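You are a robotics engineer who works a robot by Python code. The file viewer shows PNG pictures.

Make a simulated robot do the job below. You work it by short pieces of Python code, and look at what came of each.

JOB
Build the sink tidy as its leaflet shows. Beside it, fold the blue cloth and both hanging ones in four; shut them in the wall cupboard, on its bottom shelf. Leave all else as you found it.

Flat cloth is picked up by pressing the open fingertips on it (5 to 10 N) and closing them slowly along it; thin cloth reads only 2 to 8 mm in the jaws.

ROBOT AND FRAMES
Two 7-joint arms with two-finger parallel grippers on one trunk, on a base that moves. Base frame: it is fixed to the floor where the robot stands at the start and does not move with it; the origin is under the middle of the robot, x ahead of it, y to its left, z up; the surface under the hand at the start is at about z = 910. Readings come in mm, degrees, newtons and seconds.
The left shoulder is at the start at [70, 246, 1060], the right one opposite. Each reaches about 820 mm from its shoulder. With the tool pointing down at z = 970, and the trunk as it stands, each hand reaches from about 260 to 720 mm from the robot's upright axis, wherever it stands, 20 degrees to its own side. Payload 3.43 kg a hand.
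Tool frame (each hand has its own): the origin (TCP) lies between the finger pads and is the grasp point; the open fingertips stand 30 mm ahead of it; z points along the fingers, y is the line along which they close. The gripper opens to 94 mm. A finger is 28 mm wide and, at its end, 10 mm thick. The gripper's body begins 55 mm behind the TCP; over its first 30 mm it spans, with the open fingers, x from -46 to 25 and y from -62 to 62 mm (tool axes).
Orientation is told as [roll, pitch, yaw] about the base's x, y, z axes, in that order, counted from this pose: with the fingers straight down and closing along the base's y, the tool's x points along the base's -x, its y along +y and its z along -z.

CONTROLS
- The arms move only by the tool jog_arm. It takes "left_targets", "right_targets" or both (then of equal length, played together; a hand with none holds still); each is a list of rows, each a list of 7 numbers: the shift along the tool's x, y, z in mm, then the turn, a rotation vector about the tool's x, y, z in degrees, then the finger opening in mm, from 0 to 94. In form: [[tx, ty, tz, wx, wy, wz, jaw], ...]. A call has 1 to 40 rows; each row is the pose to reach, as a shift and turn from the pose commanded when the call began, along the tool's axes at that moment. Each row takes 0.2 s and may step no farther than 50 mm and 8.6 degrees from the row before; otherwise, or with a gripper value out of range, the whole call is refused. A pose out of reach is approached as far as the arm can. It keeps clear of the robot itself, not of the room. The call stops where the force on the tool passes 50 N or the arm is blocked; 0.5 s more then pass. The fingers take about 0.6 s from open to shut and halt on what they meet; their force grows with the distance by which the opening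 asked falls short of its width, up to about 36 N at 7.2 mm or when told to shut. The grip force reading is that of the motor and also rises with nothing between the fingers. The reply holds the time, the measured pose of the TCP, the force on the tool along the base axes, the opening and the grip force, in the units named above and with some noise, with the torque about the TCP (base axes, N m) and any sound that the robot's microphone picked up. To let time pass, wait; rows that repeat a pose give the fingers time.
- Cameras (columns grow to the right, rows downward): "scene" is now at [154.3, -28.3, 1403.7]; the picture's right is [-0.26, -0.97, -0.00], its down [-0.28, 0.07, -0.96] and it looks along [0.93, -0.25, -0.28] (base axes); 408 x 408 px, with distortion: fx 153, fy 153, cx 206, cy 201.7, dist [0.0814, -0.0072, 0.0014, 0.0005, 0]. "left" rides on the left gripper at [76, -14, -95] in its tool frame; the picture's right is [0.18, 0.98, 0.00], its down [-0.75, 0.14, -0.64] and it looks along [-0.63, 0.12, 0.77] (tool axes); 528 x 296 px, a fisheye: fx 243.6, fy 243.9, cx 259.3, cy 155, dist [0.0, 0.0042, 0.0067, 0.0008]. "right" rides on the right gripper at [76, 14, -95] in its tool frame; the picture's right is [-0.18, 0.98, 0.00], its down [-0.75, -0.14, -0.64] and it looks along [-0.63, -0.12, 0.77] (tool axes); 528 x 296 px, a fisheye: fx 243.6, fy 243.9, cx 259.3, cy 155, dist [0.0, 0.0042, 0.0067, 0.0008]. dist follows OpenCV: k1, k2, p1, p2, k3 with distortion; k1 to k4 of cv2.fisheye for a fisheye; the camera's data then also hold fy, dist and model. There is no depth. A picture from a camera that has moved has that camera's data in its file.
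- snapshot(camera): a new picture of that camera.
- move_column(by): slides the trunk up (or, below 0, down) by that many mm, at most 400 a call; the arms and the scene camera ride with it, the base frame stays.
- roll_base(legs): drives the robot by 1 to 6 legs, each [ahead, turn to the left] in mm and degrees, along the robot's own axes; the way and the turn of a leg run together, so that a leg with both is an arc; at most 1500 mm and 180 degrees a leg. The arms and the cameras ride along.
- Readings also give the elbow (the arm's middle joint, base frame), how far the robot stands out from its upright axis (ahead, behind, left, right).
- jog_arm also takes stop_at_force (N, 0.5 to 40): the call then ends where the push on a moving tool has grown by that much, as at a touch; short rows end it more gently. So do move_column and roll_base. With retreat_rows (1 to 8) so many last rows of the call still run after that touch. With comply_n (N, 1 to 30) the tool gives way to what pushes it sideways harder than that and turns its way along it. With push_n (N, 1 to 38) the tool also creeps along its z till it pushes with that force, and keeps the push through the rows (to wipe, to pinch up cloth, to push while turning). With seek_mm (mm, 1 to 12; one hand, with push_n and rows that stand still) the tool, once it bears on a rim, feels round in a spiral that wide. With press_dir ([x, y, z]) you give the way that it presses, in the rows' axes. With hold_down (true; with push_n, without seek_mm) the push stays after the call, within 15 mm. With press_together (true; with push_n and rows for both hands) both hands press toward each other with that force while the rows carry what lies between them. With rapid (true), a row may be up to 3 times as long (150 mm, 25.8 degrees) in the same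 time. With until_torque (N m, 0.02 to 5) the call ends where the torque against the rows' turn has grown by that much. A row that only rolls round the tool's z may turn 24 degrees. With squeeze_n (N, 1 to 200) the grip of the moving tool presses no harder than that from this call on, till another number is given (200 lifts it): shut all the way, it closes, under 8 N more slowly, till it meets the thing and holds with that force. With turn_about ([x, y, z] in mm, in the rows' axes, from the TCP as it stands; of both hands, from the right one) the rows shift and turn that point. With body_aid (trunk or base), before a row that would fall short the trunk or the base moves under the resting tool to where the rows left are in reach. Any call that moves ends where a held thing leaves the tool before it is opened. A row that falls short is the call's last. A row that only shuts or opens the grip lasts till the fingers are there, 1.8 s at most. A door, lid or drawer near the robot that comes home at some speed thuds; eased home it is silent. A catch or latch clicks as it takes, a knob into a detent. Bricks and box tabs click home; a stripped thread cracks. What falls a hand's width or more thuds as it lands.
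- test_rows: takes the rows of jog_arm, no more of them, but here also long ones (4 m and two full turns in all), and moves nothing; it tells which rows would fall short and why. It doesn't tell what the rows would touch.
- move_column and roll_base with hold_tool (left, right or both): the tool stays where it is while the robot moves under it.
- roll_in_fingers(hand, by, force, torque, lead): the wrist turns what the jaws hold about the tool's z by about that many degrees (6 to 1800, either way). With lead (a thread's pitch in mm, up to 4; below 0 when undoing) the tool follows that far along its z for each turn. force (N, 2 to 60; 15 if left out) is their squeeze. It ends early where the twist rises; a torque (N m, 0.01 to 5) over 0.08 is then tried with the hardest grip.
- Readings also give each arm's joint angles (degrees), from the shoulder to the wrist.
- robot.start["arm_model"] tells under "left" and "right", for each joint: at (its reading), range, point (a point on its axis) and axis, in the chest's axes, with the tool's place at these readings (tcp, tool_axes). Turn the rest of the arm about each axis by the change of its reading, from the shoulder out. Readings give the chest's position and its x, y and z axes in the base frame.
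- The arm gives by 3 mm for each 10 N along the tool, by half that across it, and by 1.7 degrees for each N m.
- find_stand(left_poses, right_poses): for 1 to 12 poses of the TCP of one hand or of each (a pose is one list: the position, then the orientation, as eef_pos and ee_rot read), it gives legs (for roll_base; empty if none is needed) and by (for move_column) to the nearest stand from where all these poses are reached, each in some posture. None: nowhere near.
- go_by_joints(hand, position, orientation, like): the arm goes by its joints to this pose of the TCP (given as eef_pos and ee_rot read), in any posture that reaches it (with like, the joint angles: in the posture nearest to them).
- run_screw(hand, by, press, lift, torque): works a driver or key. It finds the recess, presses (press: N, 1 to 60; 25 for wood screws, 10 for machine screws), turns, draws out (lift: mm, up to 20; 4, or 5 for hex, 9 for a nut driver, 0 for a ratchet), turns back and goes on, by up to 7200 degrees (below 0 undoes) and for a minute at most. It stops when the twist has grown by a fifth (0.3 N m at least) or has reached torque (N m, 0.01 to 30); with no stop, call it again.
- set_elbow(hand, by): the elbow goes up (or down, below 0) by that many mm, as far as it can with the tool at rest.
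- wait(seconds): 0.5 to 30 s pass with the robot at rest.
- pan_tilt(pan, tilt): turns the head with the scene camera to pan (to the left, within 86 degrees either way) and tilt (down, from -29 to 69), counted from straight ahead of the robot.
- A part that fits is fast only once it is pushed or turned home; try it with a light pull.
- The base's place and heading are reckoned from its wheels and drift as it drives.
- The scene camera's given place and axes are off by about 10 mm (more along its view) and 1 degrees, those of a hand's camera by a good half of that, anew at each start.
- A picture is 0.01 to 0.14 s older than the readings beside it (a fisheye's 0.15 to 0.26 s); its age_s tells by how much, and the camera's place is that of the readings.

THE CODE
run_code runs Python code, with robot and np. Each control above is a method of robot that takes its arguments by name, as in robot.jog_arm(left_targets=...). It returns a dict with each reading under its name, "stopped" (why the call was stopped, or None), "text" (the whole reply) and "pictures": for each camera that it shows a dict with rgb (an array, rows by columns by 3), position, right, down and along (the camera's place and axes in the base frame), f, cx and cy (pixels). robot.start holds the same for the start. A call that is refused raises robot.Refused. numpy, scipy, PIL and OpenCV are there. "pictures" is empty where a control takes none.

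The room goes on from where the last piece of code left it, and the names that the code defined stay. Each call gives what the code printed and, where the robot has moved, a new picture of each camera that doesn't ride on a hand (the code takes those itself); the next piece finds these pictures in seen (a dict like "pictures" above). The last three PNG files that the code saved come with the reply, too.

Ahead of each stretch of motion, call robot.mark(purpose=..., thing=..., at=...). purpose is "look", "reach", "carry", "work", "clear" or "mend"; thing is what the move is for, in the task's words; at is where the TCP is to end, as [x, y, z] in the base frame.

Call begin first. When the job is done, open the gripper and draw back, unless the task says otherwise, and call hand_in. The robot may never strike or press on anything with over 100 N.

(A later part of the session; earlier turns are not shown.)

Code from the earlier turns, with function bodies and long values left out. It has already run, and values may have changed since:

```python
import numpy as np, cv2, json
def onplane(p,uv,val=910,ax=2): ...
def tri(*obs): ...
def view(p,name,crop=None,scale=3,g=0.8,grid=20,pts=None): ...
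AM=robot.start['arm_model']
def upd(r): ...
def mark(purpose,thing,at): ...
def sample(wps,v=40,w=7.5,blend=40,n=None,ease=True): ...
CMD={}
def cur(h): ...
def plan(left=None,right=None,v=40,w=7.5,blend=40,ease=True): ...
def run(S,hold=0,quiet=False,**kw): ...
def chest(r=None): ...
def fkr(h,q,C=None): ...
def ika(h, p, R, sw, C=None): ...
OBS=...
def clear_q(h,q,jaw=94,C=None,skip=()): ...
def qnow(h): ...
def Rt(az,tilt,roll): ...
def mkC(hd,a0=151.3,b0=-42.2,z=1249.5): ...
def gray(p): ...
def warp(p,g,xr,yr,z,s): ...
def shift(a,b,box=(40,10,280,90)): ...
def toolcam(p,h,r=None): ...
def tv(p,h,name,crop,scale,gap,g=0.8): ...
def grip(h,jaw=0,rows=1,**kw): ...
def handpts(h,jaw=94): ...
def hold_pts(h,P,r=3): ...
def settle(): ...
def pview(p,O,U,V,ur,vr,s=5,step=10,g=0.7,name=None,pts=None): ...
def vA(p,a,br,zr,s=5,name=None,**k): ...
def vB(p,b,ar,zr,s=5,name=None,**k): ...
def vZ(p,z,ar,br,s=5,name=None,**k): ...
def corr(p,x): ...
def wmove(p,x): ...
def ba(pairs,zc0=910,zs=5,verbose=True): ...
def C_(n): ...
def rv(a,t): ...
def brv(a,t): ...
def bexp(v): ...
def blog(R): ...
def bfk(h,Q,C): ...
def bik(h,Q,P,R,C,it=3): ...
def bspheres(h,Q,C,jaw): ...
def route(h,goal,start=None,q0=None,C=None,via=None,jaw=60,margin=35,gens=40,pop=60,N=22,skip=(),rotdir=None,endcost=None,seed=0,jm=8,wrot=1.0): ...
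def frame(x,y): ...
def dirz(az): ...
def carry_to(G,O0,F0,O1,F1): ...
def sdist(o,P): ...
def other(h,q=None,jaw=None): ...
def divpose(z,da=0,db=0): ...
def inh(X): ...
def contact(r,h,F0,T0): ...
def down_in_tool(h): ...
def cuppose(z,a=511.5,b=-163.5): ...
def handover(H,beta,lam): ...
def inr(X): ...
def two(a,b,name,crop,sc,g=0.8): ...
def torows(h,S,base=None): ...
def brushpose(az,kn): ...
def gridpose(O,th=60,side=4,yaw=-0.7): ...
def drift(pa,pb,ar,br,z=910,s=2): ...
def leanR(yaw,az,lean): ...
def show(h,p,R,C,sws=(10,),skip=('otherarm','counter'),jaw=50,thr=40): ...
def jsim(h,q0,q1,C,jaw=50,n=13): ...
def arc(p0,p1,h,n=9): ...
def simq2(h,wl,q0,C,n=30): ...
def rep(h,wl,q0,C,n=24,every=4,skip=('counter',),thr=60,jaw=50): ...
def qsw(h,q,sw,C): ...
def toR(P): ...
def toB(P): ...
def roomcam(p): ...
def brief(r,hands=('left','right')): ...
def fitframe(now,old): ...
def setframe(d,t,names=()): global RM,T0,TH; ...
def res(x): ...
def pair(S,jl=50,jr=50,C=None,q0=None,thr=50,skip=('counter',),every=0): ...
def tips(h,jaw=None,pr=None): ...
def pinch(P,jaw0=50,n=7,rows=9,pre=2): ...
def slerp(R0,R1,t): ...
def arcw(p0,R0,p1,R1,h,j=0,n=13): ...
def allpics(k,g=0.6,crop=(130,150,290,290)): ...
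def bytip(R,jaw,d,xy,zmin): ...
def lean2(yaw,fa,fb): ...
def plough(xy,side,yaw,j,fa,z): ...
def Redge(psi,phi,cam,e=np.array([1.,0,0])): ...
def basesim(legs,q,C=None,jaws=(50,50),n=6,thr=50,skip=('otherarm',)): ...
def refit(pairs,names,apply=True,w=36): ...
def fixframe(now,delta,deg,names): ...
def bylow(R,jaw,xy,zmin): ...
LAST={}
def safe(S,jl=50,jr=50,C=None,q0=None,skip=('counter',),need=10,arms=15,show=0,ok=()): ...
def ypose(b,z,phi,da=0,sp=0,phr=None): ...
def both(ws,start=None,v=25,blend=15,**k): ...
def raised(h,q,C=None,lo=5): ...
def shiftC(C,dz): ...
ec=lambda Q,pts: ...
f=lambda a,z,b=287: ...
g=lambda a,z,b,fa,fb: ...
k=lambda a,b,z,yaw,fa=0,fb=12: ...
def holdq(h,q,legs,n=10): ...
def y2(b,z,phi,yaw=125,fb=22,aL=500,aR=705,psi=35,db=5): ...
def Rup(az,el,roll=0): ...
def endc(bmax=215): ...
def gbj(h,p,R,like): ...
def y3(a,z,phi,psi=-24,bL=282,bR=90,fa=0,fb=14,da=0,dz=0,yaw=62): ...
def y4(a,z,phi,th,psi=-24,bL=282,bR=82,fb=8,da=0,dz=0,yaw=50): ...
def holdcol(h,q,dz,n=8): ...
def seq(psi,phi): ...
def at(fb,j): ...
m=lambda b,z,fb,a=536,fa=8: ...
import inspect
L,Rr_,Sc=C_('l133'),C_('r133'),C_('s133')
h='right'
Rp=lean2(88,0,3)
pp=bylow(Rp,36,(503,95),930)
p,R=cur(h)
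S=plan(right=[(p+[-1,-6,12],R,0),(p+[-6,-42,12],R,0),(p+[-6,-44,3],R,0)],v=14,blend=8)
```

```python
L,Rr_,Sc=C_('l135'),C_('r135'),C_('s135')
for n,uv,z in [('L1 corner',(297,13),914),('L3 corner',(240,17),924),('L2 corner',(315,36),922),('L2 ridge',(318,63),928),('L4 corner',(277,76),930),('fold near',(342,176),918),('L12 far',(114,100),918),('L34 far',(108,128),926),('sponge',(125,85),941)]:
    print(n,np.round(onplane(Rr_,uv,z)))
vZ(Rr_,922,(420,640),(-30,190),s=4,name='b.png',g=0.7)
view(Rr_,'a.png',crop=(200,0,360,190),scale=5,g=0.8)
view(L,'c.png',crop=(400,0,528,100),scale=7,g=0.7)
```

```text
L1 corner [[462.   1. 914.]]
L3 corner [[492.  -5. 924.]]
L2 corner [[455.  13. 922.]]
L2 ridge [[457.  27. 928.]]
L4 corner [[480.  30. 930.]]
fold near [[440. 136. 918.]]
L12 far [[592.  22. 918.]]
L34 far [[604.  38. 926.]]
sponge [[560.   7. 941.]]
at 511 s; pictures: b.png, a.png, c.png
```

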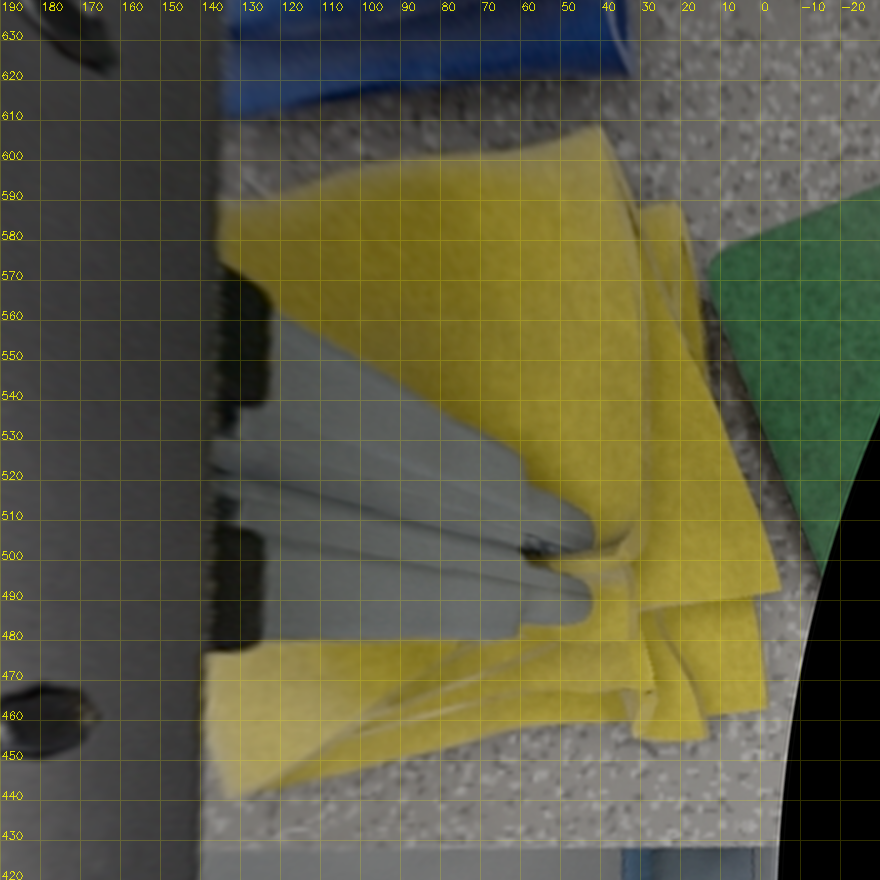

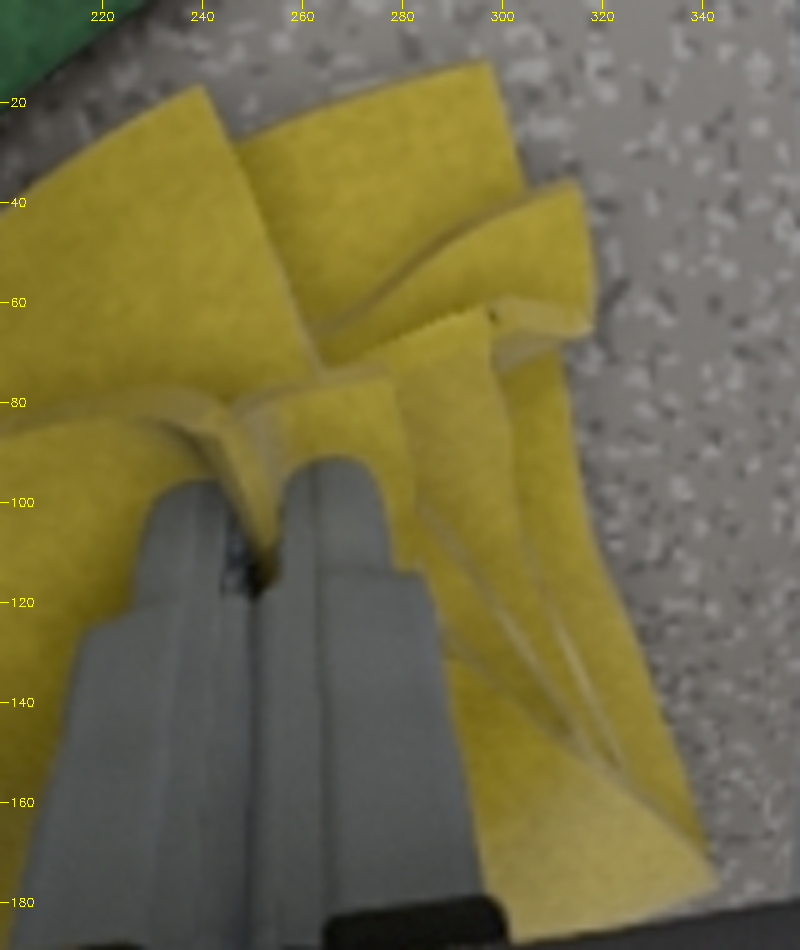

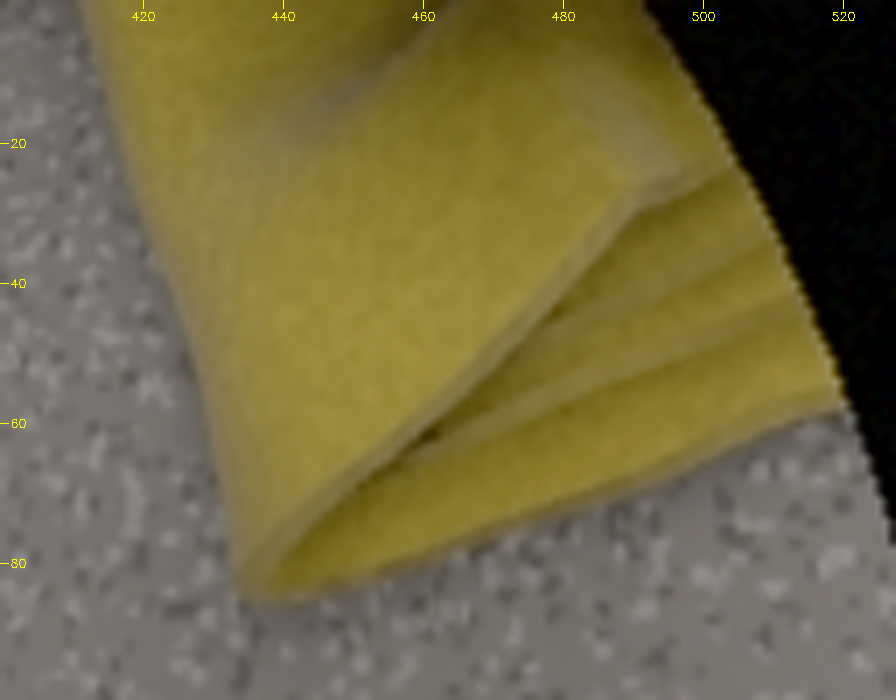

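```python
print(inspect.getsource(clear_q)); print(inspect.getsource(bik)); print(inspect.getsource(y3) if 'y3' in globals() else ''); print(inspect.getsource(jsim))
print(AM['left']['range'],AM['right']['range'])
print(chest()[0], toR([0,0,0]), toR([100,0,0]))
def gp(a,psi,phi,b=340,z=1222):
    R=Redge(psi,phi,1); return np.array([a,b,z])-30*R[:,2],R
for C in [mkC(44,-63,-228,1050),mkC(44,-20,-187,1050),mkC(60,10,-200,1050),mkC(70,30,-230,1050)]:
    print('==',C[0],round(np.degrees(np.arctan2(C[1][1,0],C[1][0,0]))))
    for psi in (15,35):
        show('left',*gp(195,psi,58),C,sws=(20,70,110),skip=('otherarm','pink'),jaw=25)
        show('right',*gp(400,psi-10,58),C,sws=(20,70,110),skip=('otherarm','pink'),jaw=25)
```

```text
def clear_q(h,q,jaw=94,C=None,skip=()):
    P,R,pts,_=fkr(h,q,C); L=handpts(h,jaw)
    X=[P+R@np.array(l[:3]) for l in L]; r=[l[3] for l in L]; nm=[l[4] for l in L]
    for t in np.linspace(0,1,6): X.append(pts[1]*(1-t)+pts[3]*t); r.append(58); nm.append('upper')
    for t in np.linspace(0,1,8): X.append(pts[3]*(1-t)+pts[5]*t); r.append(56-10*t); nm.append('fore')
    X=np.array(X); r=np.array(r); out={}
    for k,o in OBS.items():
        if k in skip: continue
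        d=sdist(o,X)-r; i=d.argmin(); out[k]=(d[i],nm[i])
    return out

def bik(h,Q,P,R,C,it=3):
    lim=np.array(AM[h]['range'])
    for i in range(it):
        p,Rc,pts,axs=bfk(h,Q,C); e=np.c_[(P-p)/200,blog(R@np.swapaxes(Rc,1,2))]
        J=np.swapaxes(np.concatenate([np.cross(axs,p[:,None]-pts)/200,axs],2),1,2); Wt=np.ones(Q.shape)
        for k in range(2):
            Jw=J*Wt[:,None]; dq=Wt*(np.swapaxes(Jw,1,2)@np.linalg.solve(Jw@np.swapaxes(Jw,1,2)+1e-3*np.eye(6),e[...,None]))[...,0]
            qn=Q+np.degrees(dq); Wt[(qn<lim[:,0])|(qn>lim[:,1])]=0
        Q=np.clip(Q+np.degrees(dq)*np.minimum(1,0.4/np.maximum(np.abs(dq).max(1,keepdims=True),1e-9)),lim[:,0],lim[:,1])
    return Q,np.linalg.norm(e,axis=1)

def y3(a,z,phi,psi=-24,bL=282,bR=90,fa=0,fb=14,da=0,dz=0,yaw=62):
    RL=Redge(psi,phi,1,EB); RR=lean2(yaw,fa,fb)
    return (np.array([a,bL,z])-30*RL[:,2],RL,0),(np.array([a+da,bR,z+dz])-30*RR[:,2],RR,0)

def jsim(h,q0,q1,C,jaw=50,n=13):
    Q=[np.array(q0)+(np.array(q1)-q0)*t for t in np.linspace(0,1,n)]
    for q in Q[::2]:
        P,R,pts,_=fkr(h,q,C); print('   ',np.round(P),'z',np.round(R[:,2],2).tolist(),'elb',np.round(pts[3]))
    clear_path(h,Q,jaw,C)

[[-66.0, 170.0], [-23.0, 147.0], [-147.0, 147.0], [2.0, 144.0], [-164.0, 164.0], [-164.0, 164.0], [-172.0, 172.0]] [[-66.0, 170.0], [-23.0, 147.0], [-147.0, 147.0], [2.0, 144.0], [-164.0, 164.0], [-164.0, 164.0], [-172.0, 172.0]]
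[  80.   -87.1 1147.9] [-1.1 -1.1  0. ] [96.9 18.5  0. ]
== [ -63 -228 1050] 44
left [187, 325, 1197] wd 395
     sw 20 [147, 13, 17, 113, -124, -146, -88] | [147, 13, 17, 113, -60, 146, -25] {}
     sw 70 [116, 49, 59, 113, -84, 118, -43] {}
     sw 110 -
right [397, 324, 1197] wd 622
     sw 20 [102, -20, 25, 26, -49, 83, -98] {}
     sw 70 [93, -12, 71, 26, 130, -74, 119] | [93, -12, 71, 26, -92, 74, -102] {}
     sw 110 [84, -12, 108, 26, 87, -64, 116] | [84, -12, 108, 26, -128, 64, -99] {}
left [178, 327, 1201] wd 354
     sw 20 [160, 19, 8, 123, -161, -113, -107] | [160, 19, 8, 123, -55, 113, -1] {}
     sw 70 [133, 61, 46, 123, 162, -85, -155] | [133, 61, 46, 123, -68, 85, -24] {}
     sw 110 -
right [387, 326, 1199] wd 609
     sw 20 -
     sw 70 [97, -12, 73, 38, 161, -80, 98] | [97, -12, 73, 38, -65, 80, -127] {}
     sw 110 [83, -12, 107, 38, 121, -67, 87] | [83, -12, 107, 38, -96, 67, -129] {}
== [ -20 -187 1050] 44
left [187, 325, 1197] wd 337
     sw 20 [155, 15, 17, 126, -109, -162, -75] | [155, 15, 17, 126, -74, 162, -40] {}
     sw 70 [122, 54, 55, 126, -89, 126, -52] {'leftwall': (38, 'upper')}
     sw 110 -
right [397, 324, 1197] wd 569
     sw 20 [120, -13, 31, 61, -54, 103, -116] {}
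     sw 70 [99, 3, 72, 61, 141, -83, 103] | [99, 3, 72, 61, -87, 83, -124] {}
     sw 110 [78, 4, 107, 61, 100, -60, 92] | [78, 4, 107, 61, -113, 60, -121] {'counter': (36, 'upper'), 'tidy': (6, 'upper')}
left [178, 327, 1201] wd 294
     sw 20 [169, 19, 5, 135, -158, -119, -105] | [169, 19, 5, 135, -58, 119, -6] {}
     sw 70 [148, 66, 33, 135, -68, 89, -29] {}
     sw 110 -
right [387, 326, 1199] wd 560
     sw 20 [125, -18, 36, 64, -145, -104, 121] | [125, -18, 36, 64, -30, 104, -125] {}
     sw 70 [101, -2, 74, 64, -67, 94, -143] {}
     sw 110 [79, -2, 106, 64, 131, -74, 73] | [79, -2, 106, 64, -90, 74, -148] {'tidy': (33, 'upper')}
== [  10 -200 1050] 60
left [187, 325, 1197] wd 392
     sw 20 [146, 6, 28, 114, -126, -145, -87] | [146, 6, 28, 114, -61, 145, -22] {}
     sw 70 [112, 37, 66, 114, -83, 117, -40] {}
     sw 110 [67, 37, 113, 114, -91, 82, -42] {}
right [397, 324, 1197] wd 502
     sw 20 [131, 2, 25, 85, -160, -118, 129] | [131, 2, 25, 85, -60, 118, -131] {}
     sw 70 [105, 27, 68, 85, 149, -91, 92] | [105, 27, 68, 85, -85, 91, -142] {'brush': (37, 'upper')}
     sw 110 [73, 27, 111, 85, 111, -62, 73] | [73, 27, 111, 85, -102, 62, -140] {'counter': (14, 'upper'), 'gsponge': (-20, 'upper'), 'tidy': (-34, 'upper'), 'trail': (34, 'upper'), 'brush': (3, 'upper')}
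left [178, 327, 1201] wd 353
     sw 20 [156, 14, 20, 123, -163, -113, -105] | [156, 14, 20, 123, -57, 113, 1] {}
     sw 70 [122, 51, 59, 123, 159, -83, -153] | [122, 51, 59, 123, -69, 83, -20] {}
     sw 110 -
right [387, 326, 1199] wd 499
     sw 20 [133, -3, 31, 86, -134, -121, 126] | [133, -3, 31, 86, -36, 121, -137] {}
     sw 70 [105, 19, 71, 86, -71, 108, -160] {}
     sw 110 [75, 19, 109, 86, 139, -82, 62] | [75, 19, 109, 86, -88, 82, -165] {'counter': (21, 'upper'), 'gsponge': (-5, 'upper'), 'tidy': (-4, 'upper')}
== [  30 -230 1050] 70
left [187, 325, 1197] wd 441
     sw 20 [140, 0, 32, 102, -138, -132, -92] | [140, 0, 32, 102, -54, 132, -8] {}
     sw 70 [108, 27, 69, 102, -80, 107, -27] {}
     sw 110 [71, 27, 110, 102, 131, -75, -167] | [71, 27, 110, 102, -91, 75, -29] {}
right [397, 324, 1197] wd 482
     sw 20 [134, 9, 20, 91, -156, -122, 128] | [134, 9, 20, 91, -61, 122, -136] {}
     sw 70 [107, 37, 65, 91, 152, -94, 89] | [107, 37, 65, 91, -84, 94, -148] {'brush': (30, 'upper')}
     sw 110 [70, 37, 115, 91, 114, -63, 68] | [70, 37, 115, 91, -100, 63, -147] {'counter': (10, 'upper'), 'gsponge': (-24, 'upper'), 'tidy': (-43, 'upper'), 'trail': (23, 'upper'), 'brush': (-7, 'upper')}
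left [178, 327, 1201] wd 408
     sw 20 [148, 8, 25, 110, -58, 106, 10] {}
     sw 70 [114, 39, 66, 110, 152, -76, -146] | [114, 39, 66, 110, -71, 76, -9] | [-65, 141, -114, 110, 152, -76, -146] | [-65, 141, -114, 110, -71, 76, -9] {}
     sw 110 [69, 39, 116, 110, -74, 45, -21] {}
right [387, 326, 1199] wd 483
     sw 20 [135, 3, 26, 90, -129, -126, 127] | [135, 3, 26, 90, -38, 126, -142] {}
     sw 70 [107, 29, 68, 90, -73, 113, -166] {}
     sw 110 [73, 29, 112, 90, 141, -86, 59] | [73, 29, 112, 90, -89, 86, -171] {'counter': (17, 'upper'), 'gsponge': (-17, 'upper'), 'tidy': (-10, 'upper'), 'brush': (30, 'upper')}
at 511 s; pictures: none, as the robot has not moved
```

```python
OBS['yellow']=('box',[440,-5,900],[608,160,938])
def pk(b,z,phi,psiL=42,psiR=30,aL=190,aR=392,phr=None,jaw=0,db=2):
    RL,RR=Redge(psiL,phi,1),Redge(psiR,phi if phr is None else phr,1)
    return (np.array([aL,b,z])-30*RL[:,2],RL,jaw),(np.array([aR,b+db,z])-30*RR[:,2],RR,jaw)
C0=chest()
for back,zc in [(140,1148),(140,1090),(170,1148),(170,1090)]:
    C=shiftC(-back) if False else mkC(43.9,C0[0][0]-back*np.cos(np.radians(43.9)),C0[0][1]-back*np.sin(np.radians(43.9)),zc)
    print('==',back,zc)
    l,r_=pk(342,1222,52)
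    show('left',l[0],l[1],C,sws=(40,70,100),skip=('otherarm',),jaw=25)
    show('right',r_[0],r_[1],C,sws=(30,60,90),skip=('otherarm','pink'),jaw=25)
```

```text
== 140 1148
left [170, 328, 1204] wd 277
     sw 40 [156, 40, 6, 139, -76, 115, -17] {'pink': (-24, 'finger')}
     sw 70 [144, 69, 22, 139, 156, -90, -151] | [144, 69, 22, 139, -77, 90, -24] {'pink': (-24, 'finger')}
     sw 100 -
right [377, 328, 1202] wd 551
     sw 30 [115, -17, 40, 68, -145, -111, 118] | [115, -17, 40, 68, -37, 111, -135] {}
     sw 60 [101, -6, 62, 68, -60, 106, -147] {}
     sw 90 [84, -1, 85, 68, 157, -93, 82] | [84, -1, 85, 68, -79, 93, -153] {}
== 140 1090
left [170, 328, 1204] wd 271
     sw 40 [169, 40, 5, 140, -62, 102, -8] {'pink': (-24, 'finger')}
     sw 70 [159, 69, 19, 140, 163, -82, -155] | [159, 69, 19, 140, -64, 82, -22] {'pink': (-24, 'finger')}
     sw 100 -
right [377, 328, 1202] wd 546
     sw 30 [121, -14, 44, 70, -146, -105, 112] | [121, -14, 44, 70, -33, 105, -134] {}
     sw 60 [106, -4, 65, 70, -55, 101, -148] {}
     sw 90 [88, 0, 89, 70, 159, -89, 76] | [88, 0, 89, 70, -73, 89, -156] {}
== 170 1148
left [170, 328, 1204] wd 306
     sw 40 [152, 40, 9, 133, -73, 111, -14] {'pink': (-24, 'finger')}
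     sw 70 [135, 67, 32, 133, 156, -88, -150] | [135, 67, 32, 133, -76, 88, -22] {'pink': (-24, 'finger')}
     sw 100 -
right [377, 328, 1202] wd 575
     sw 30 [110, -19, 38, 58, -150, -103, 115] | [110, -19, 38, 58, -34, 103, -130] {}
     sw 60 [98, -9, 61, 58, -58, 99, -141] {}
     sw 90 [83, -4, 86, 58, 153, -87, 85] | [83, -4, 86, 58, -78, 87, -146] {}
== 170 1090
left [170, 328, 1204] wd 301
     sw 40 [163, 39, 9, 134, -61, 99, -7] {'pink': (-24, 'finger')}
     sw 70 [148, 67, 30, 134, 162, -80, -155] | [148, 67, 30, 134, -63, 80, -20] {'pink': (-24, 'finger')}
     sw 100 -
right [377, 328, 1202] wd 570
     sw 30 [117, -16, 42, 60, -151, -98, 110] | [117, -16, 42, 60, -30, 98, -130] {}
     sw 60 [104, -7, 65, 60, -53, 94, -142] {}
     sw 90 [88, -3, 89, 60, 156, -83, 79] | [88, -3, 89, 60, -72, 83, -149] {}
at 511 s; pictures: none, as the robot has not moved
```

```python
def bk(d,C=None,z=None):
    c,A=C or chest(); hd=np.degrees(np.arctan2(A[1,0],A[0,0])); c2=c+d*dirz(hd); return mkC(hd,c2[0],c2[1],c[2] if z is None else z)
def seg(C,q,left=None,right=None,jaws=(30,30),v=30,blend=25,**kw):
    W={}
    for h,x,j in (('left',left,jaws[0]),('right',right,jaws[1])):
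        if x is not None: P,R=fkr(h,q[h],C)[:2]; W[h]=[(P,R,j)]+list(x)
    N=max(len(sample(x,v,7.5,blend)) for x in W.values()); S={h:sample(x,v,7.5,blend,n=N) for h,x in W.items()}
    safe(S,jaws[0],jaws[1],C=C,q0=q,**kw); q=dict(q); q.update({h:LAST[h] for h in S}); return q
q={h:np.array(qnow(h)) for h in ('left','right')}
p,R=cur('right'); C0=chest()
Rm=Redge(30,-75,1)
w1=[(p,R,34),(p+[0,0,10],R,34),(p+[0,0,50],R,34),(np.array([520,70,1080.]),slerp(R,Rm,0.6),30)]
q1=seg(C0,q,right=w1)
C1=bk(-160); basesim([[-160,0]],q1)
l,r_=pk(305,1180,45,jaw=30)
q2=seg(C1,q1,left=[l],right=[(np.array([400,120,1100.]),Redge(30,-30,1),30),r_],show=4,skip=())
l,r_=pk(342,1222,52,jaw=30)
q3=seg(C1,q2,left=[l],right=[r_],skip=())
```

```text
right 11 rows, end q [157, 40, 42, 127, -46, -85, -5] elb [ 500. -259. 1356.] err 0.000 {'gsponge': (34, 'finger', 0), 'yellow': (5, 'finger', 0)}
  arms apart 35 at 7
base ends [ -35. -198. 1148.] 44 {'left': [249.0, 49.0, 1060.0], 'right': [405.0, -41.0, 1080.0]} {}
    3 [ 233.   98. 1081.] [148, -8, 58, 137, 18, 120, 26] elb [   9.   93. 1379.]
    7 [ 215.  152. 1105.] [156, -10, 46, 143, 9, 119, 27] elb [  -9.   69. 1396.]
    11 [ 197.  207. 1129.] [161, -20, 30, 144, -1, 119, 33] elb [   5.   24. 1391.]
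    15 [ 179.  262. 1152.] [157, -23, 11, 144, -24, 131, 28] elb [  21.   34. 1379.]
left 19 rows, end q [152, -23, 0, 141, -38, 140, 22] elb [  31.   51. 1370.] err 0.035 {'pink': (22, 'finger', 18)}
    3 [ 402.   37. 1090.] [151, 37, 47, 130, -78, -69, 1] elb [ 392. -347. 1352.]
    7 [ 399.  124. 1103.] [139, 33, 49, 128, -125, -62, 22] elb [ 413. -302. 1327.]
    11 [ 390.  191. 1126.] [120, 27, 57, 119, -155, -79, 54] elb [ 436. -241. 1268.]
    15 [ 381.  256. 1150.] [114, 7, 51, 97, -162, -102, 92] elb [ 390. -147. 1249.]
right 19 rows, end q [106, -2, 52, 79, -164, -110, 104] elb [ 365. -107. 1212.] err 0.000 {'pink': (24, 'finger', 18)}
  arms apart 38 at 0
left 4 rows, end q [152, -22, -10, 135, -43, 136, 25] elb [  26.   58. 1374.] err 0.000 {'pink': (-22, 'finger', 3)}
right 4 rows, end q [105, -11, 52, 61, -164, -104, 107] elb [ 328.  -79. 1203.] err 0.000 {'leftwall': (44, 'finger', 3), 'pink': (-20, 'finger', 3)}
  arms apart 50 at 0
at 511 s; pictures: none, as the robot has not moved
```

```python
def arcC(legs,C=None,z=None):
    c,A=C or chest(); c=c.copy(); hd=np.degrees(np.arctan2(A[1,0],A[0,0]))
    for ahead,turn in legs:
        for i in range(10): c[:2]+=ahead/10*dirz(hd+turn/20)[:2]; hd+=turn/10
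    return mkC(hd,c[0],c[1],c[2] if z is None else z)
def trk(h,q,wps,C,jaw=25,skip=('otherarm','pink')):
    P,R=fkr(h,q,C)[:2]; s=sample([(P,R,jaw)]+list(wps),30,7.5,20); qq=np.array(q,float)[None]; em=0; lim=np.array(AM[h]['range']); mg=999; cl={}
    for p,R,j in s:
        for _ in range(2): qq,e=bik(h,qq,p[None],R[None],C)
        em=max(em,e[0]); mg=min(mg,np.minimum(qq[0]-lim[:,0],lim[:,1]-qq[0]).min())
        for k_,(d,n) in clear_q(h,qq[0],jaw,C,skip).items():
            if d<25 and (k_ not in cl or d<cl[k_][0]): cl[k_]=(round(d),n)
    return qq[0],round(em,3),round(mg),cl
ii=lambda q:np.round(q).astype(int).tolist()
def lay(pL,pR,aL=420,aR=622):
    return [pk(b,z,ph,pL,pR,aL,aR) for b,z,ph in [(205,1178,-10),(343,1045,-12),(310,988,-24),(255,947,-34)]]
for back,turn in [(160,0),(190,8),(190,16)]:
  C1=arcC([(-back,turn)])
  for pL,pR in [(42,30),(30,30),(30,18)]:
    print('==',back,turn,pL,pR,np.round(C1[0]))
    g=[pk(305,1180,45,pL,pR),pk(342,1222,52,pL,pR)]
    for i,h in enumerate(('left','right')):
        cands=[(sw,x) for sw in ((45,) if h=='left' else (40,)) for x in ika(h,g[0][i][0],g[0][i][1],sw,C1) if abs(x[2])<120]
        for sw,x in cands:
            a=trk(h,x,[g[1][i]],C1); b=trk(h,a[0],[pk(150,1200,10,pL,pR)[i]],C1); c=trk(h,b[0],[w[i] for w in lay(pL,pR)],C0)
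            print('  ',h,ii(x),'| grasp',a[1:],'| off',ii(b[0]),b[1:],'| lay',ii(c[0]),c[1:])
```

```text
-158] (np.float64(0.0), 11, {}) | lay [128, 25, 30, 114, 3, 48, -171] (np.float64(0.0), 1, {'yellow': (2, 'grip'), 'counter': (18, 'finger'), 'blue': (20, 'finger')})
== 160 0 30 30 [ -35. -198. 1148.]
   left [133, 34, 26, 136, -141, -155, -98] | grasp (np.float64(0.0), 9, {}) | off [50, 11, 113, 142, -164, -161, -164] (np.float64(0.094), 0, {}) | lay [30, 9, 116, 120, -159, -134, -138] (np.float64(0.0), 0, {'leftwall': (19, 'upper'), 'counter': (22, 'finger')})
   left [133, 34, 26, 136, -92, 155, -50] | grasp (np.float64(0.0), 9, {}) | off [148, 11, 67, 142, -17, 163, -32] (np.float64(0.094), 1, {}) | lay [88, 15, 75, 120, -25, 136, -8] (np.float64(0.0), 2, {'rail': (-20, 'upper'), 'leftwall': (-35, 'upper'), 'counter': (22, 'finger')})
   right [112, -7, 45, 79, -154, -112, 111] | grasp (np.float64(0.0), 8, {}) | off [154, 18, 37, 133, -148, -82, 85] (np.float64(0.0), 9, {}) | lay [132, 16, 23, 114, -155, -46, 46] (np.float64(0.0), 1, {'yellow': (2, 'grip'), 'counter': (18, 'finger'), 'blue': (20, 'finger')})
   right [112, -7, 45, 79, -47, 112, -142] | grasp (np.float64(0.0), 10, {}) | off [143, 30, 46, 133, -19, 84, -158] (np.float64(0.0), 11, {}) | lay [128, 25, 30, 114, 3, 48, -171] (np.float64(0.0), 1, {'yellow': (2, 'grip'), 'counter': (18, 'finger'), 'blue': (20, 'finger')})
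== 160 0 30 18 [ -35. -198. 1148.]
   left [133, 34, 26, 136, -141, -155, -98] | grasp (np.float64(0.0), 9, {}) | off [50, 11, 113, 142, -164, -161, -164] (np.float64(0.094), 0, {}) | lay [30, 9, 116, 120, -159, -134, -138] (np.float64(0.0), 0, {'leftwall': (19, 'upper'), 'counter': (22, 'finger')})
   left [133, 34, 26, 136, -92, 155, -50] | grasp (np.float64(0.0), 9, {}) | off [148, 11, 67, 142, -17, 163, -32] (np.float64(0.094), 1, {}) | lay [88, 15, 75, 120, -25, 136, -8] (np.float64(0.0), 2, {'rail': (-20, 'upper'), 'leftwall': (-35, 'upper'), 'counter': (22, 'finger')})
   right [110, -2, 43, 79, -60, 107, -136] | grasp (np.float64(0.0), 14, {}) | off [149, 32, 36, 133, -32, 69, -141] (np.float64(0.0), 11, {}) | lay [134, 21, 20, 112, -16, 28, -139] (np.float64(0.0), 8, {'blue': (9, 'grip'), 'yellow': (-1, 'grip'), 'counter': (19, 'finger')})
== 190 8 42 30 [ -47. -228. 1148.]
   left [133, 34, 28, 128, -69, 112, -15] | grasp (np.float64(0.0), 17, {}) | off [143, 20, 63, 142, -12, 125, -13] (np.float64(0.081), 2, {}) | lay [101, 18, 62, 127, -16, 115, 17] (np.float64(0.0), 4, {'rail': (-45, 'upper'), 'leftwall': (-36, 'upper'), 'counter': (21, 'finger')})
   right [112, 1, 42, 80, -154, -113, 111] | grasp (np.float64(0.0), 9, {}) | off [156, 23, 31, 133, -148, -83, 83] (np.float64(0.0), 10, {}) | lay [132, 18, 24, 114, -155, -46, 44] (np.float64(0.0), 1, {'yellow': (2, 'grip'), 'counter': (18, 'finger'), 'blue': (20, 'finger')})
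   right [112, 1, 42, 80, -48, 113, -143] | grasp (np.float64(0.0), 18, {}) | off [145, 36, 40, 133, -20, 85, -161] (np.float64(0.0), 11, {}) | lay [128, 25, 30, 114, 3, 48, -171] (np.float64(0.0), 1, {'yellow': (2, 'grip'), 'counter': (18, 'finger'), 'blue': (20, 'finger')})
== 190 8 30 30 [ -47. -228. 1148.]
   left [126, 27, 34, 123, -155, -135, -110] | grasp (np.float64(0.0), 3, {}) | off [128, 18, 72, 139, -80, -162, -85] (np.float64(0.0), 1, {}) | lay [91, 14, 73, 120, -101, -134, -84] (np.float64(0.0), 4, {'leftwall': (-38, 'upper'), 'rail': (-41, 'upper'), 'counter': (22, 'finger')})
   left [126, 27, 34, 123, -76, 135, -31] | grasp (np.float64(0.0), 22, {}) | off [132, 17, 70, 139, -34, 155, -40] (np.float64(0.0), 5, {}) | lay [82, 16, 79, 120, -34, 140, -16] (np.float64(0.0), 2, {'rail': (-36, 'upper'), 'leftwall': (-42, 'upper'), 'counter': (22, 'finger')})
   right [112, 1, 42, 80, -154, -113, 111] | grasp (np.float64(0.0), 9, {}) | off [156, 23, 31, 133, -148, -83, 83] (np.float64(0.0), 10, {}) | lay [132, 18, 24, 114, -155, -46, 44] (np.float64(0.0), 1, {'yellow': (2, 'grip'), 'counter': (18, 'finger'), 'blue': (20, 'finger')})
   right [112, 1, 42, 80, -48, 113, -143] | grasp (np.float64(0.0), 18, {}) | off [145, 36, 40, 133, -20, 85, -161] (np.float64(0.0), 11, {}) | lay [128, 25, 30, 114, 3, 48, -171] (np.float64(0.0), 1, {'yellow': (2, 'grip'), 'counter': (18, 'finger'), 'blue': (20, 'finger')})
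== 190 8 30 18 [ -47. -228. 1148.]
   left [126, 27, 34, 123, -155, -135, -110] | grasp (np.float64(0.0), 3, {}) | off [128, 18, 72, 139, -80, -162, -85] (np.float64(0.0), 1, {}) | lay [91, 14, 73, 120, -101, -134, -84] (np.float64(0.0), 4, {'leftwall': (-38, 'upper'), 'rail': (-41, 'upper'), 'counter': (22, 'finger')})
   left [126, 27, 34, 123, -76, 135, -31] | grasp (np.float64(0.0), 22, {}) | off [132, 17, 70, 139, -34, 155, -40] (np.float64(0.0), 5, {}) | lay [82, 16, 79, 120, -34, 140, -16] (np.float64(0.0), 2, {'rail': (-36, 'upper'), 'leftwall': (-42, 'upper'), 'counter': (22, 'finger')})
   right [111, 5, 40, 80, -60, 108, -136] | grasp (np.float64(0.0), 22, {}) | off [152, 39, 30, 134, -31, 69, -144] (np.float64(0.0), 10, {}) | lay [133, 22, 21, 112, -15, 28, -140] (np.float64(0.0), 8, {'blue': (9, 'grip'), 'yellow': (-1, 'grip'), 'counter': (19, 'finger')})
== 190 16 42 30 [ -37. -236. 1148.]
   left [128, 28, 35, 121, -67, 106, -9] | grasp (np.float64(0.0), 25, {}) | off [136, 23, 67, 142, -17, 116, -13] (np.float64(0.0), 2, {}) | lay [99, 18, 63, 127, -17, 116, 15] (np.float64(0.0), 4, {'leftwall': (-39, 'upper'), 'rail': (-44, 'upper'), 'counter': (21, 'finger')})
   right [115, 9, 39, 89, -148, -121, 114] | grasp (np.float64(0.0), 14, {}) | off [162, 28, 24, 140, -144, -87, 83] (np.float64(0.0), 4, {}) | lay [132, 16, 23, 114, -156, -46, 47] (np.float64(0.0), 1, {'yellow': (2, 'grip'), 'counter': (18, 'finger'), 'blue': (20, 'finger')})
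   right [115, 9, 39, 89, -51, 121, -149] | grasp (np.float64(0.0), 24, {}) | off [150, 45, 35, 140, -21, 91, -168] (np.float64(0.0), 4, {}) | lay [127, 25, 30, 114, 3, 48, -172] (np.float64(0.0), 0, {'yellow': (2, 'grip'), 'counter': (18, 'finger'), 'blue': (20, 'finger')})
== 190 16 30 30 [ -37. -236. 1148.]
   left [122, 21, 39, 116, -161, -127, -113] | grasp (np.float64(0.0), 0, {}) | off [115, 17, 80, 135, -102, -153, -105] (np.float64(0.0), 3, {}) | lay [86, 16, 76, 120, -103, -137, -85] (np.float64(0.0), 2, {'leftwall': (-42, 'upper'), 'rail': (-24, 'upper'), 'counter': (22, 'finger')})
   left [122, 21, 39, 116, -71, 127, -23] | grasp (np.float64(0.0), 29, {}) | off [129, 14, 73, 135, -30, 143, -33] (np.float64(0.0), 9, {}) | lay [86, 16, 76, 120, -27, 137, -9] (np.float64(0.0), 7, {'rail': (-38, 'upper'), 'leftwall': (-37, 'upper'), 'counter': (22, 'finger')})
   right [115, 9, 39, 89, -148, -121, 114] | grasp (np.float64(0.0), 14, {}) | off [162, 28, 24, 140, -144, -87, 83] (np.float64(0.0), 4, {}) | lay [132, 16, 23, 114, -156, -46, 47] (np.float64(0.0), 1, {'yellow': (2, 'grip'), 'counter': (18, 'finger'), 'blue': (20, 'finger')})
   right [115, 9, 39, 89, -51, 121, -149] | grasp (np.float64(0.0), 24, {}) | off [150, 45, 35, 140, -21, 91, -168] (np.float64(0.0), 4, {}) | lay [127, 25, 30, 114, 3, 48, -172] (np.float64(0.0), 0, {'yellow': (2, 'grip'), 'counter': (18, 'finger'), 'blue': (20, 'finger')})
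== 190 16 30 18 [ -37. -236. 1148.]
   left [122, 21, 39, 116, -161, -127, -113] | grasp (np.float64(0.0), 0, {}) | off [115, 17, 80, 135, -102, -153, -105] (np.float64(0.0), 3, {}) | lay [86, 16, 76, 120, -103, -137, -85] (np.float64(0.0), 2, {'leftwall': (-42, 'upper'), 'rail': (-24, 'upper'), 'counter': (22, 'finger')})
   left [122, 21, 39, 116, -71, 127, -23] | grasp (np.float64(0.0), 29, {}) | off [129, 14, 73, 135, -30, 143, -33] (np.float64(0.0), 9, {}) | lay [86, 16, 76, 120, -27, 137, -9] (np.float64(0.0), 7, {'rail': (-38, 'upper'), 'leftwall': (-37, 'upper'), 'counter': (22, 'finger')})
   right [114, 14, 37, 89, -63, 115, -143] | grasp (np.float64(0.0), 30, {}) | off [160, 49, 21, 140, -30, 71, -152] (np.float64(0.0), 4, {}) | lay [133, 24, 22, 112, -13, 28, -145] (np.float64(0.0), 5, {'blue': (9, 'grip'), 'yellow': (-1, 'grip'), 'counter': (19, 'finger')})
at 511 s; pictures: none, as the robot has not moved
```

```python
def trk(h,q,wps,C,jaw=25,skip=('otherarm','pink')):
    P,R=fkr(h,q,C)[:2]; s=sample([(P,R,jaw)]+list(wps),30,7.5,20); qq=np.array(q,float)[None]; em=0; lim=np.array(AM[h]['range']); mg=(999,0); cl={}; eb=-999
    for p,R,j in s:
        for _ in range(2): qq,e=bik(h,qq,p[None],R[None],C)
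        em=max(em,e[0]); m=np.minimum(qq[0]-lim[:,0],lim[:,1]-qq[0]); mg=min(mg,(int(m.min()),int(m.argmin())+1)); eb=max(eb,fkr(h,qq[0],C)[2][3][1])
        for k_,(d,n) in clear_q(h,qq[0],jaw,C,skip).items():
            if d<25 and (k_ not in cl or d<cl[k_][0]): cl[k_]=(round(d),n)
    return qq[0],'err %.3f mg %s eb %d %s'%(em,mg,eb,cl if cl else '')
def lay(pL,pR,aL=425,aR=627):
    return [pk(b,z,ph,pL,pR,aL,aR,phr=pr) for b,z,ph,pr in [(210,1178,-10,-10),(343,1045,-12,-15),(310,988,-24,-38),(255,947,-34,-48)]]
back,turn=190,8
C1=arcC([(-back,turn)]); C2=arcC([(105,-8)],C1); print(C1[0],C2[0])
pL,pR=42,26
g=[pk(305,1180,45,pL,pR),pk(342,1222,52,pL,pR)]
for i,h in enumerate(('left','right')):
    cands=[(sw,x) for sw in ((15,25,35) if h=='left' else (25,45)) for x in ika(h,g[0][i][0],g[0][i][1],sw,C1) if abs(x[2])<120]
    for sw,x in cands:
        a=trk(h,x,[g[1][i]],C1); b=trk(h,a[0],[pk(205,1180,5,pL,pR,250,452)[i]],C1); c=trk(h,b[0],[w[i] for w in lay(pL,pR)],C2)
        print(h,sw,ii(x),'| grasp',a[1],'\n     off',ii(b[0]),b[1],np.round(fkr(h,b[0],C2)[0]),'\n     lay',ii(c[0]),c[1])
```

```text
[ -47.4 -227.8 1147.9] [  23.  -150.  1147.9]
left 15 [144, 8, 14, 128, -149, -127, -91] | grasp err 0.000 mg (9, 5) eb 146  
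     off [159, 5, 44, 133, -119, -90, -101] err 0.000 mg (10, 4) eb 126  [ 355.  218. 1178.] 
     lay [126, -1, 40, 114, -121, -77, -84] err 0.000 mg (12, 1) eb 232 {'counter': (19, 'finger')}
left 15 [144, 8, 14, 128, -59, 127, -1] | grasp err 0.000 mg (17, 4) eb 150  
     off [145, 17, 52, 133, -4, 101, 7] err 0.000 mg (10, 4) eb 157  [ 355.  218. 1178.] 
     lay [109, 15, 55, 114, 0, 91, 29] err 0.000 mg (14, 4) eb 307 {'counter': (19, 'finger')}
left 25 [141, 17, 18, 128, -158, -123, -101] | grasp err 0.000 mg (0, 5) eb 176  
     off [150, 13, 49, 133, -120, -97, -107] err 0.000 mg (2, 5) eb 158  [ 355.  218. 1178.] 
     lay [119, 7, 46, 114, -123, -84, -90] err 0.000 mg (14, 4) eb 271 {'counter': (19, 'finger')}
left 25 [141, 17, 18, 128, -63, 123, -6] | grasp err 0.000 mg (17, 4) eb 180  
     off [141, 20, 55, 133, -7, 104, 2] err 0.000 mg (10, 4) eb 175  [ 355.  218. 1178.] 
     lay [105, 17, 58, 114, -3, 93, 25] err 0.000 mg (14, 4) eb 317 {'counter': (19, 'finger')}
left 35 [138, 26, 22, 128, -67, 118, -11] | grasp err 0.000 mg (17, 4) eb 205  
     off [137, 23, 57, 133, -11, 106, -3] err 0.000 mg (10, 4) eb 197  [ 355.  218. 1178.] 
     lay [102, 19, 61, 114, -6, 95, 21] err 0.000 mg (14, 4) eb 326 {'counter': (19, 'finger')}
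right 25 [117, -6, 31, 81, -146, -113, 122] | grasp err 0.000 mg (10, 2) eb -68  
     off [156, 1, 13, 118, -163, -65, 104] err 0.000 mg (0, 5) eb -79  [ 561.  186. 1178.] 
     lay [129, 0, 15, 86, -118, -10, -2] err 0.834 mg (0, 2) eb -93 {'yellow': (17, 'grip'), 'counter': (21, 'finger')}
right 25 [117, -6, 31, 81, -41, 113, -133] | grasp err 0.000 mg (13, 2) eb -70  
     off [148, 23, 26, 118, -19, 64, -136] err 0.000 mg (16, 2) eb -83  [ 561.  186. 1178.] 
     lay [131, -8, 8, 86, 13, 4, -132] err 0.000 mg (15, 2) eb -84 {'yellow': (17, 'grip'), 'counter': (21, 'finger')}
right 45 [109, 5, 45, 81, -55, 110, -143] | grasp err 0.000 mg (20, 2) eb -81  
     off [138, 37, 40, 118, -20, 64, -155] err 0.000 mg (17, 7) eb -95  [ 561.  186. 1178.] 
     lay [130, -5, 10, 86, 37, 6, -159] err 0.000 mg (13, 7) eb -91 {'yellow': (17, 'grip'), 'counter': (21, 'finger')}
at 511 s; pictures: none, as the robot has not moved
```

```python
p,R=cur('right')
pe=np.array([500,60,1075.]); Re=slerp(R,Redge(33,-70,1),0.35)
S=plan(right=[(p,R,34),(p+[0,0,8],R,34),(p+[0,0,45],R,34),(pe,Re,30)],v=30,blend=15)
ok=safe(S,jl=31,jr=34,ok=('yellow',))
qq={'left':np.array(qnow('left')),'right':LAST['right']}
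basesim([[-190,8]],qq)
if ok:
    mark('clear','yellow cloth',pe)
    r=run(S)
    allpics(136,crop=(190,190,280,280))
```

```text
right 8 rows, end q [160, 38, 39, 128, -38, -82, 12] elb [ 489. -263. 1365.] err 0.000 {'gsponge': (33, 'finger', 0), 'yellow': (-8, 'finger', 0)}
  arms apart 30 at 7
   every row is in reach
base ends [ -47. -228. 1148.] 52 {'left': [200.0, 56.0, 1060.0], 'right': [348.0, -24.0, 1075.0]} {}
t 513.6 stopped: None
  right p [ 499.8   60.1 1073.7] rpy [-13.3   4.7 116.7] F [1.1 0.3 0.3] T [-0.06, 0.13, -0.04] gap 31.1 gf 0.0 elb [ 501. -264. 1353.] q [157.  41.  42. 128. -39. -85.  15.]
  base [ 81.3 -88.9] hd 43.9 chest z 1147.4
at 514 s; pictures: scene, a.png, b.png, c.png
```

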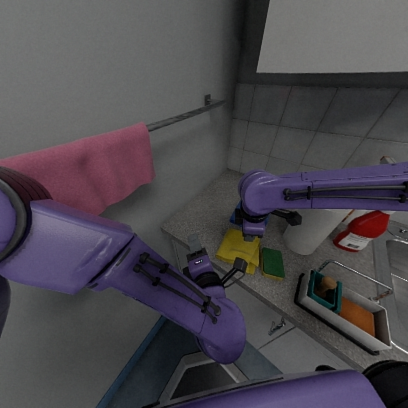

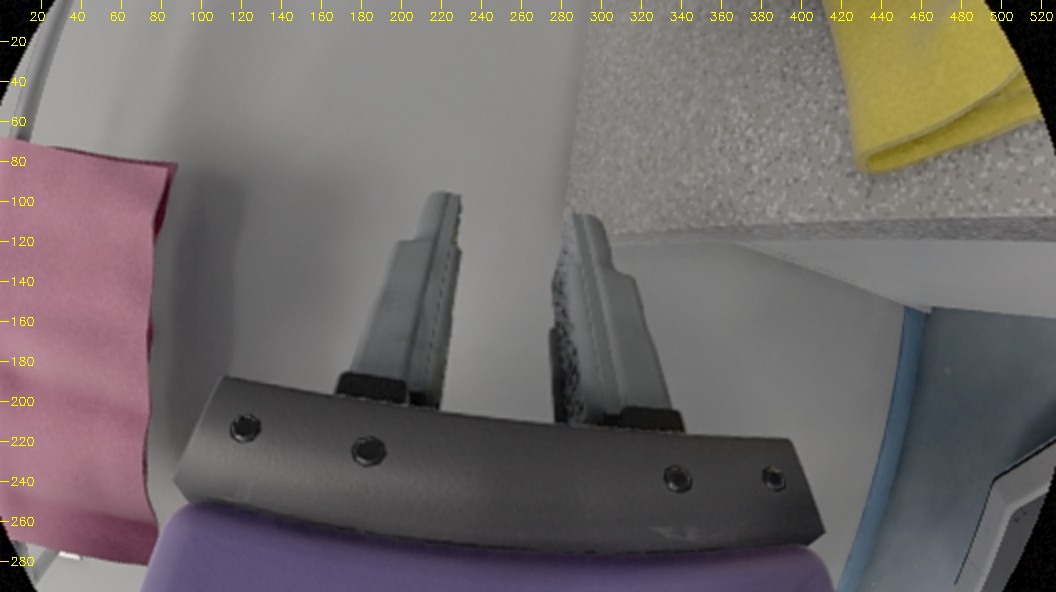

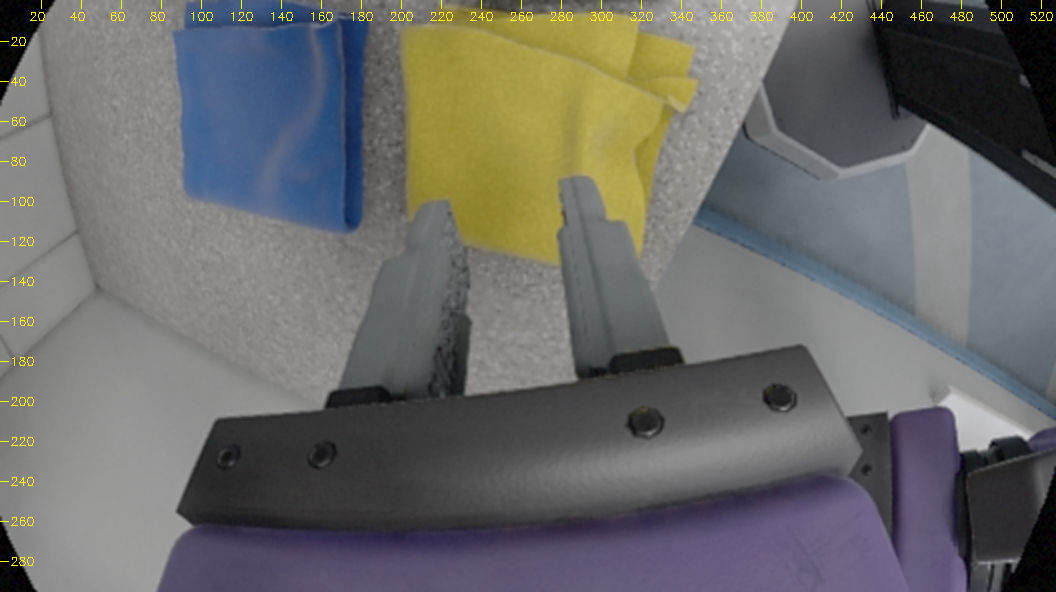

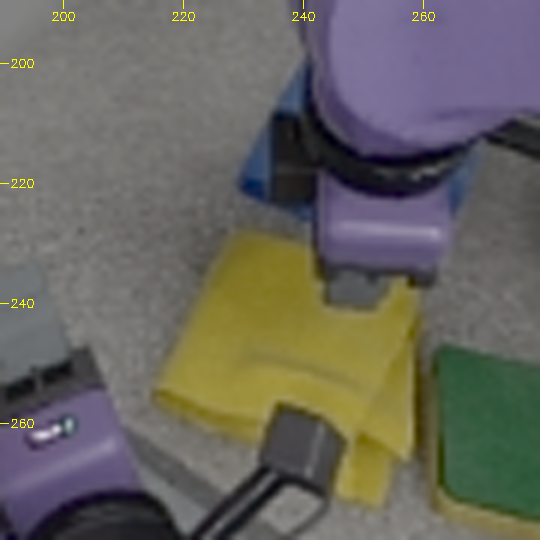

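```python
mark('reach','pink cloth',(348,-24,1075))
r=robot.roll_base(legs=[[-190,8]]); upd(r); CMD['left']=CMD['right']=None; brief(r)
allpics(137,crop=(100,100,300,300))
C1=chest(); pL,pR=42,33
g=[pk(300,1172,45,pL,pR),pk(342,1222,52,pL,pR)]
for i,(h,sw) in enumerate((('left',15),('right',28))):
    x=[x for x in ika(h,g[0][i][0],g[0][i][1],sw,C1) if abs(x[2])<120 and x[5]>0][0]; print(h,ii(qnow(h)),ii(x))
    jsim(h,qnow(h),x,C1,30)
```

```text
t 515.9 stopped: None
  left p [ 199.5   54.6 1059.3] rpy [-75.8  10.8 151.4] F [-3.1  0.7 -0.7] T [-0.0, -0.24, -0.43] gap 31.2 gf 0.0 elb [ -24.   81. 1355.] q [140.  -9.  66. 131.  23. 120.  27.]
  right p [ 346.2  -25.5 1073.6] rpy [-13.2   4.7 124.5] F [ 0.4  0.6 -0.3] T [-0.09, 0.02, -0.04] gap 31.1 gf 0.1 elb [ 391. -347. 1354.] q [157.  40.  42. 128. -38. -85.  15.]
  base [ -52.6 -228.5] hd 52.0 chest z 1147.4
left [140, -9, 66, 131, 23, 120, 27] [143, 7, 14, 128, -60, 129, -2]
    [ 199.   55. 1059.] z [0.5, 0.83, -0.24] elb [ -23.   82. 1355.]
    [ 215.  105. 1081.] z [0.54, 0.84, -0.07] elb [ -33.   94. 1357.]
    [ 221.  152. 1104.] z [0.56, 0.82, 0.1] elb [ -45.  107. 1358.]
    [ 218.  194. 1124.] z [0.58, 0.78, 0.25] elb [ -57.  119. 1359.]
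    [ 208.  230. 1140.] z [0.6, 0.71, 0.37] elb [ -70.  131. 1359.]
    [ 192.  260. 1152.] z [0.63, 0.62, 0.47] elb [ -85.  142. 1359.]
    [ 170.  284. 1156.] z [0.67, 0.53, 0.53] elb [-100.  153. 1359.]
  clear: {'pink': (31, 'finger', 12)}
right [157, 40, 42, 128, -38, -85, 15] [117, -7, 34, 80, -36, 115, -137]
    [ 346.  -25. 1074.] z [0.23, 0.06, -0.97] elb [ 392. -347. 1353.]
    [ 304.   70. 1055.] z [-0.07, 0.34, -0.94] elb [ 387. -299. 1357.]
    [ 286.  172. 1066.] z [-0.2, 0.67, -0.72] elb [ 380. -250. 1352.]
    [ 295.  257. 1096.] z [-0.16, 0.92, -0.37] elb [ 370. -203. 1337.]
    [ 320.  307. 1132.] z [0.01, 1.0, 0.03] elb [ 356. -158. 1315.]
    [ 351.  314. 1158.] z [0.27, 0.88, 0.39] elb [ 337. -119. 1286.]
    [ 376.  284. 1154.] z [0.54, 0.59, 0.59] elb [ 313.  -86. 1253.]
  clear: {'leftwall': (58, 'finger', 10), 'pink': (1, 'finger', 10)}
at 516 s; pictures: scene, a.png, b.png, c.png
```

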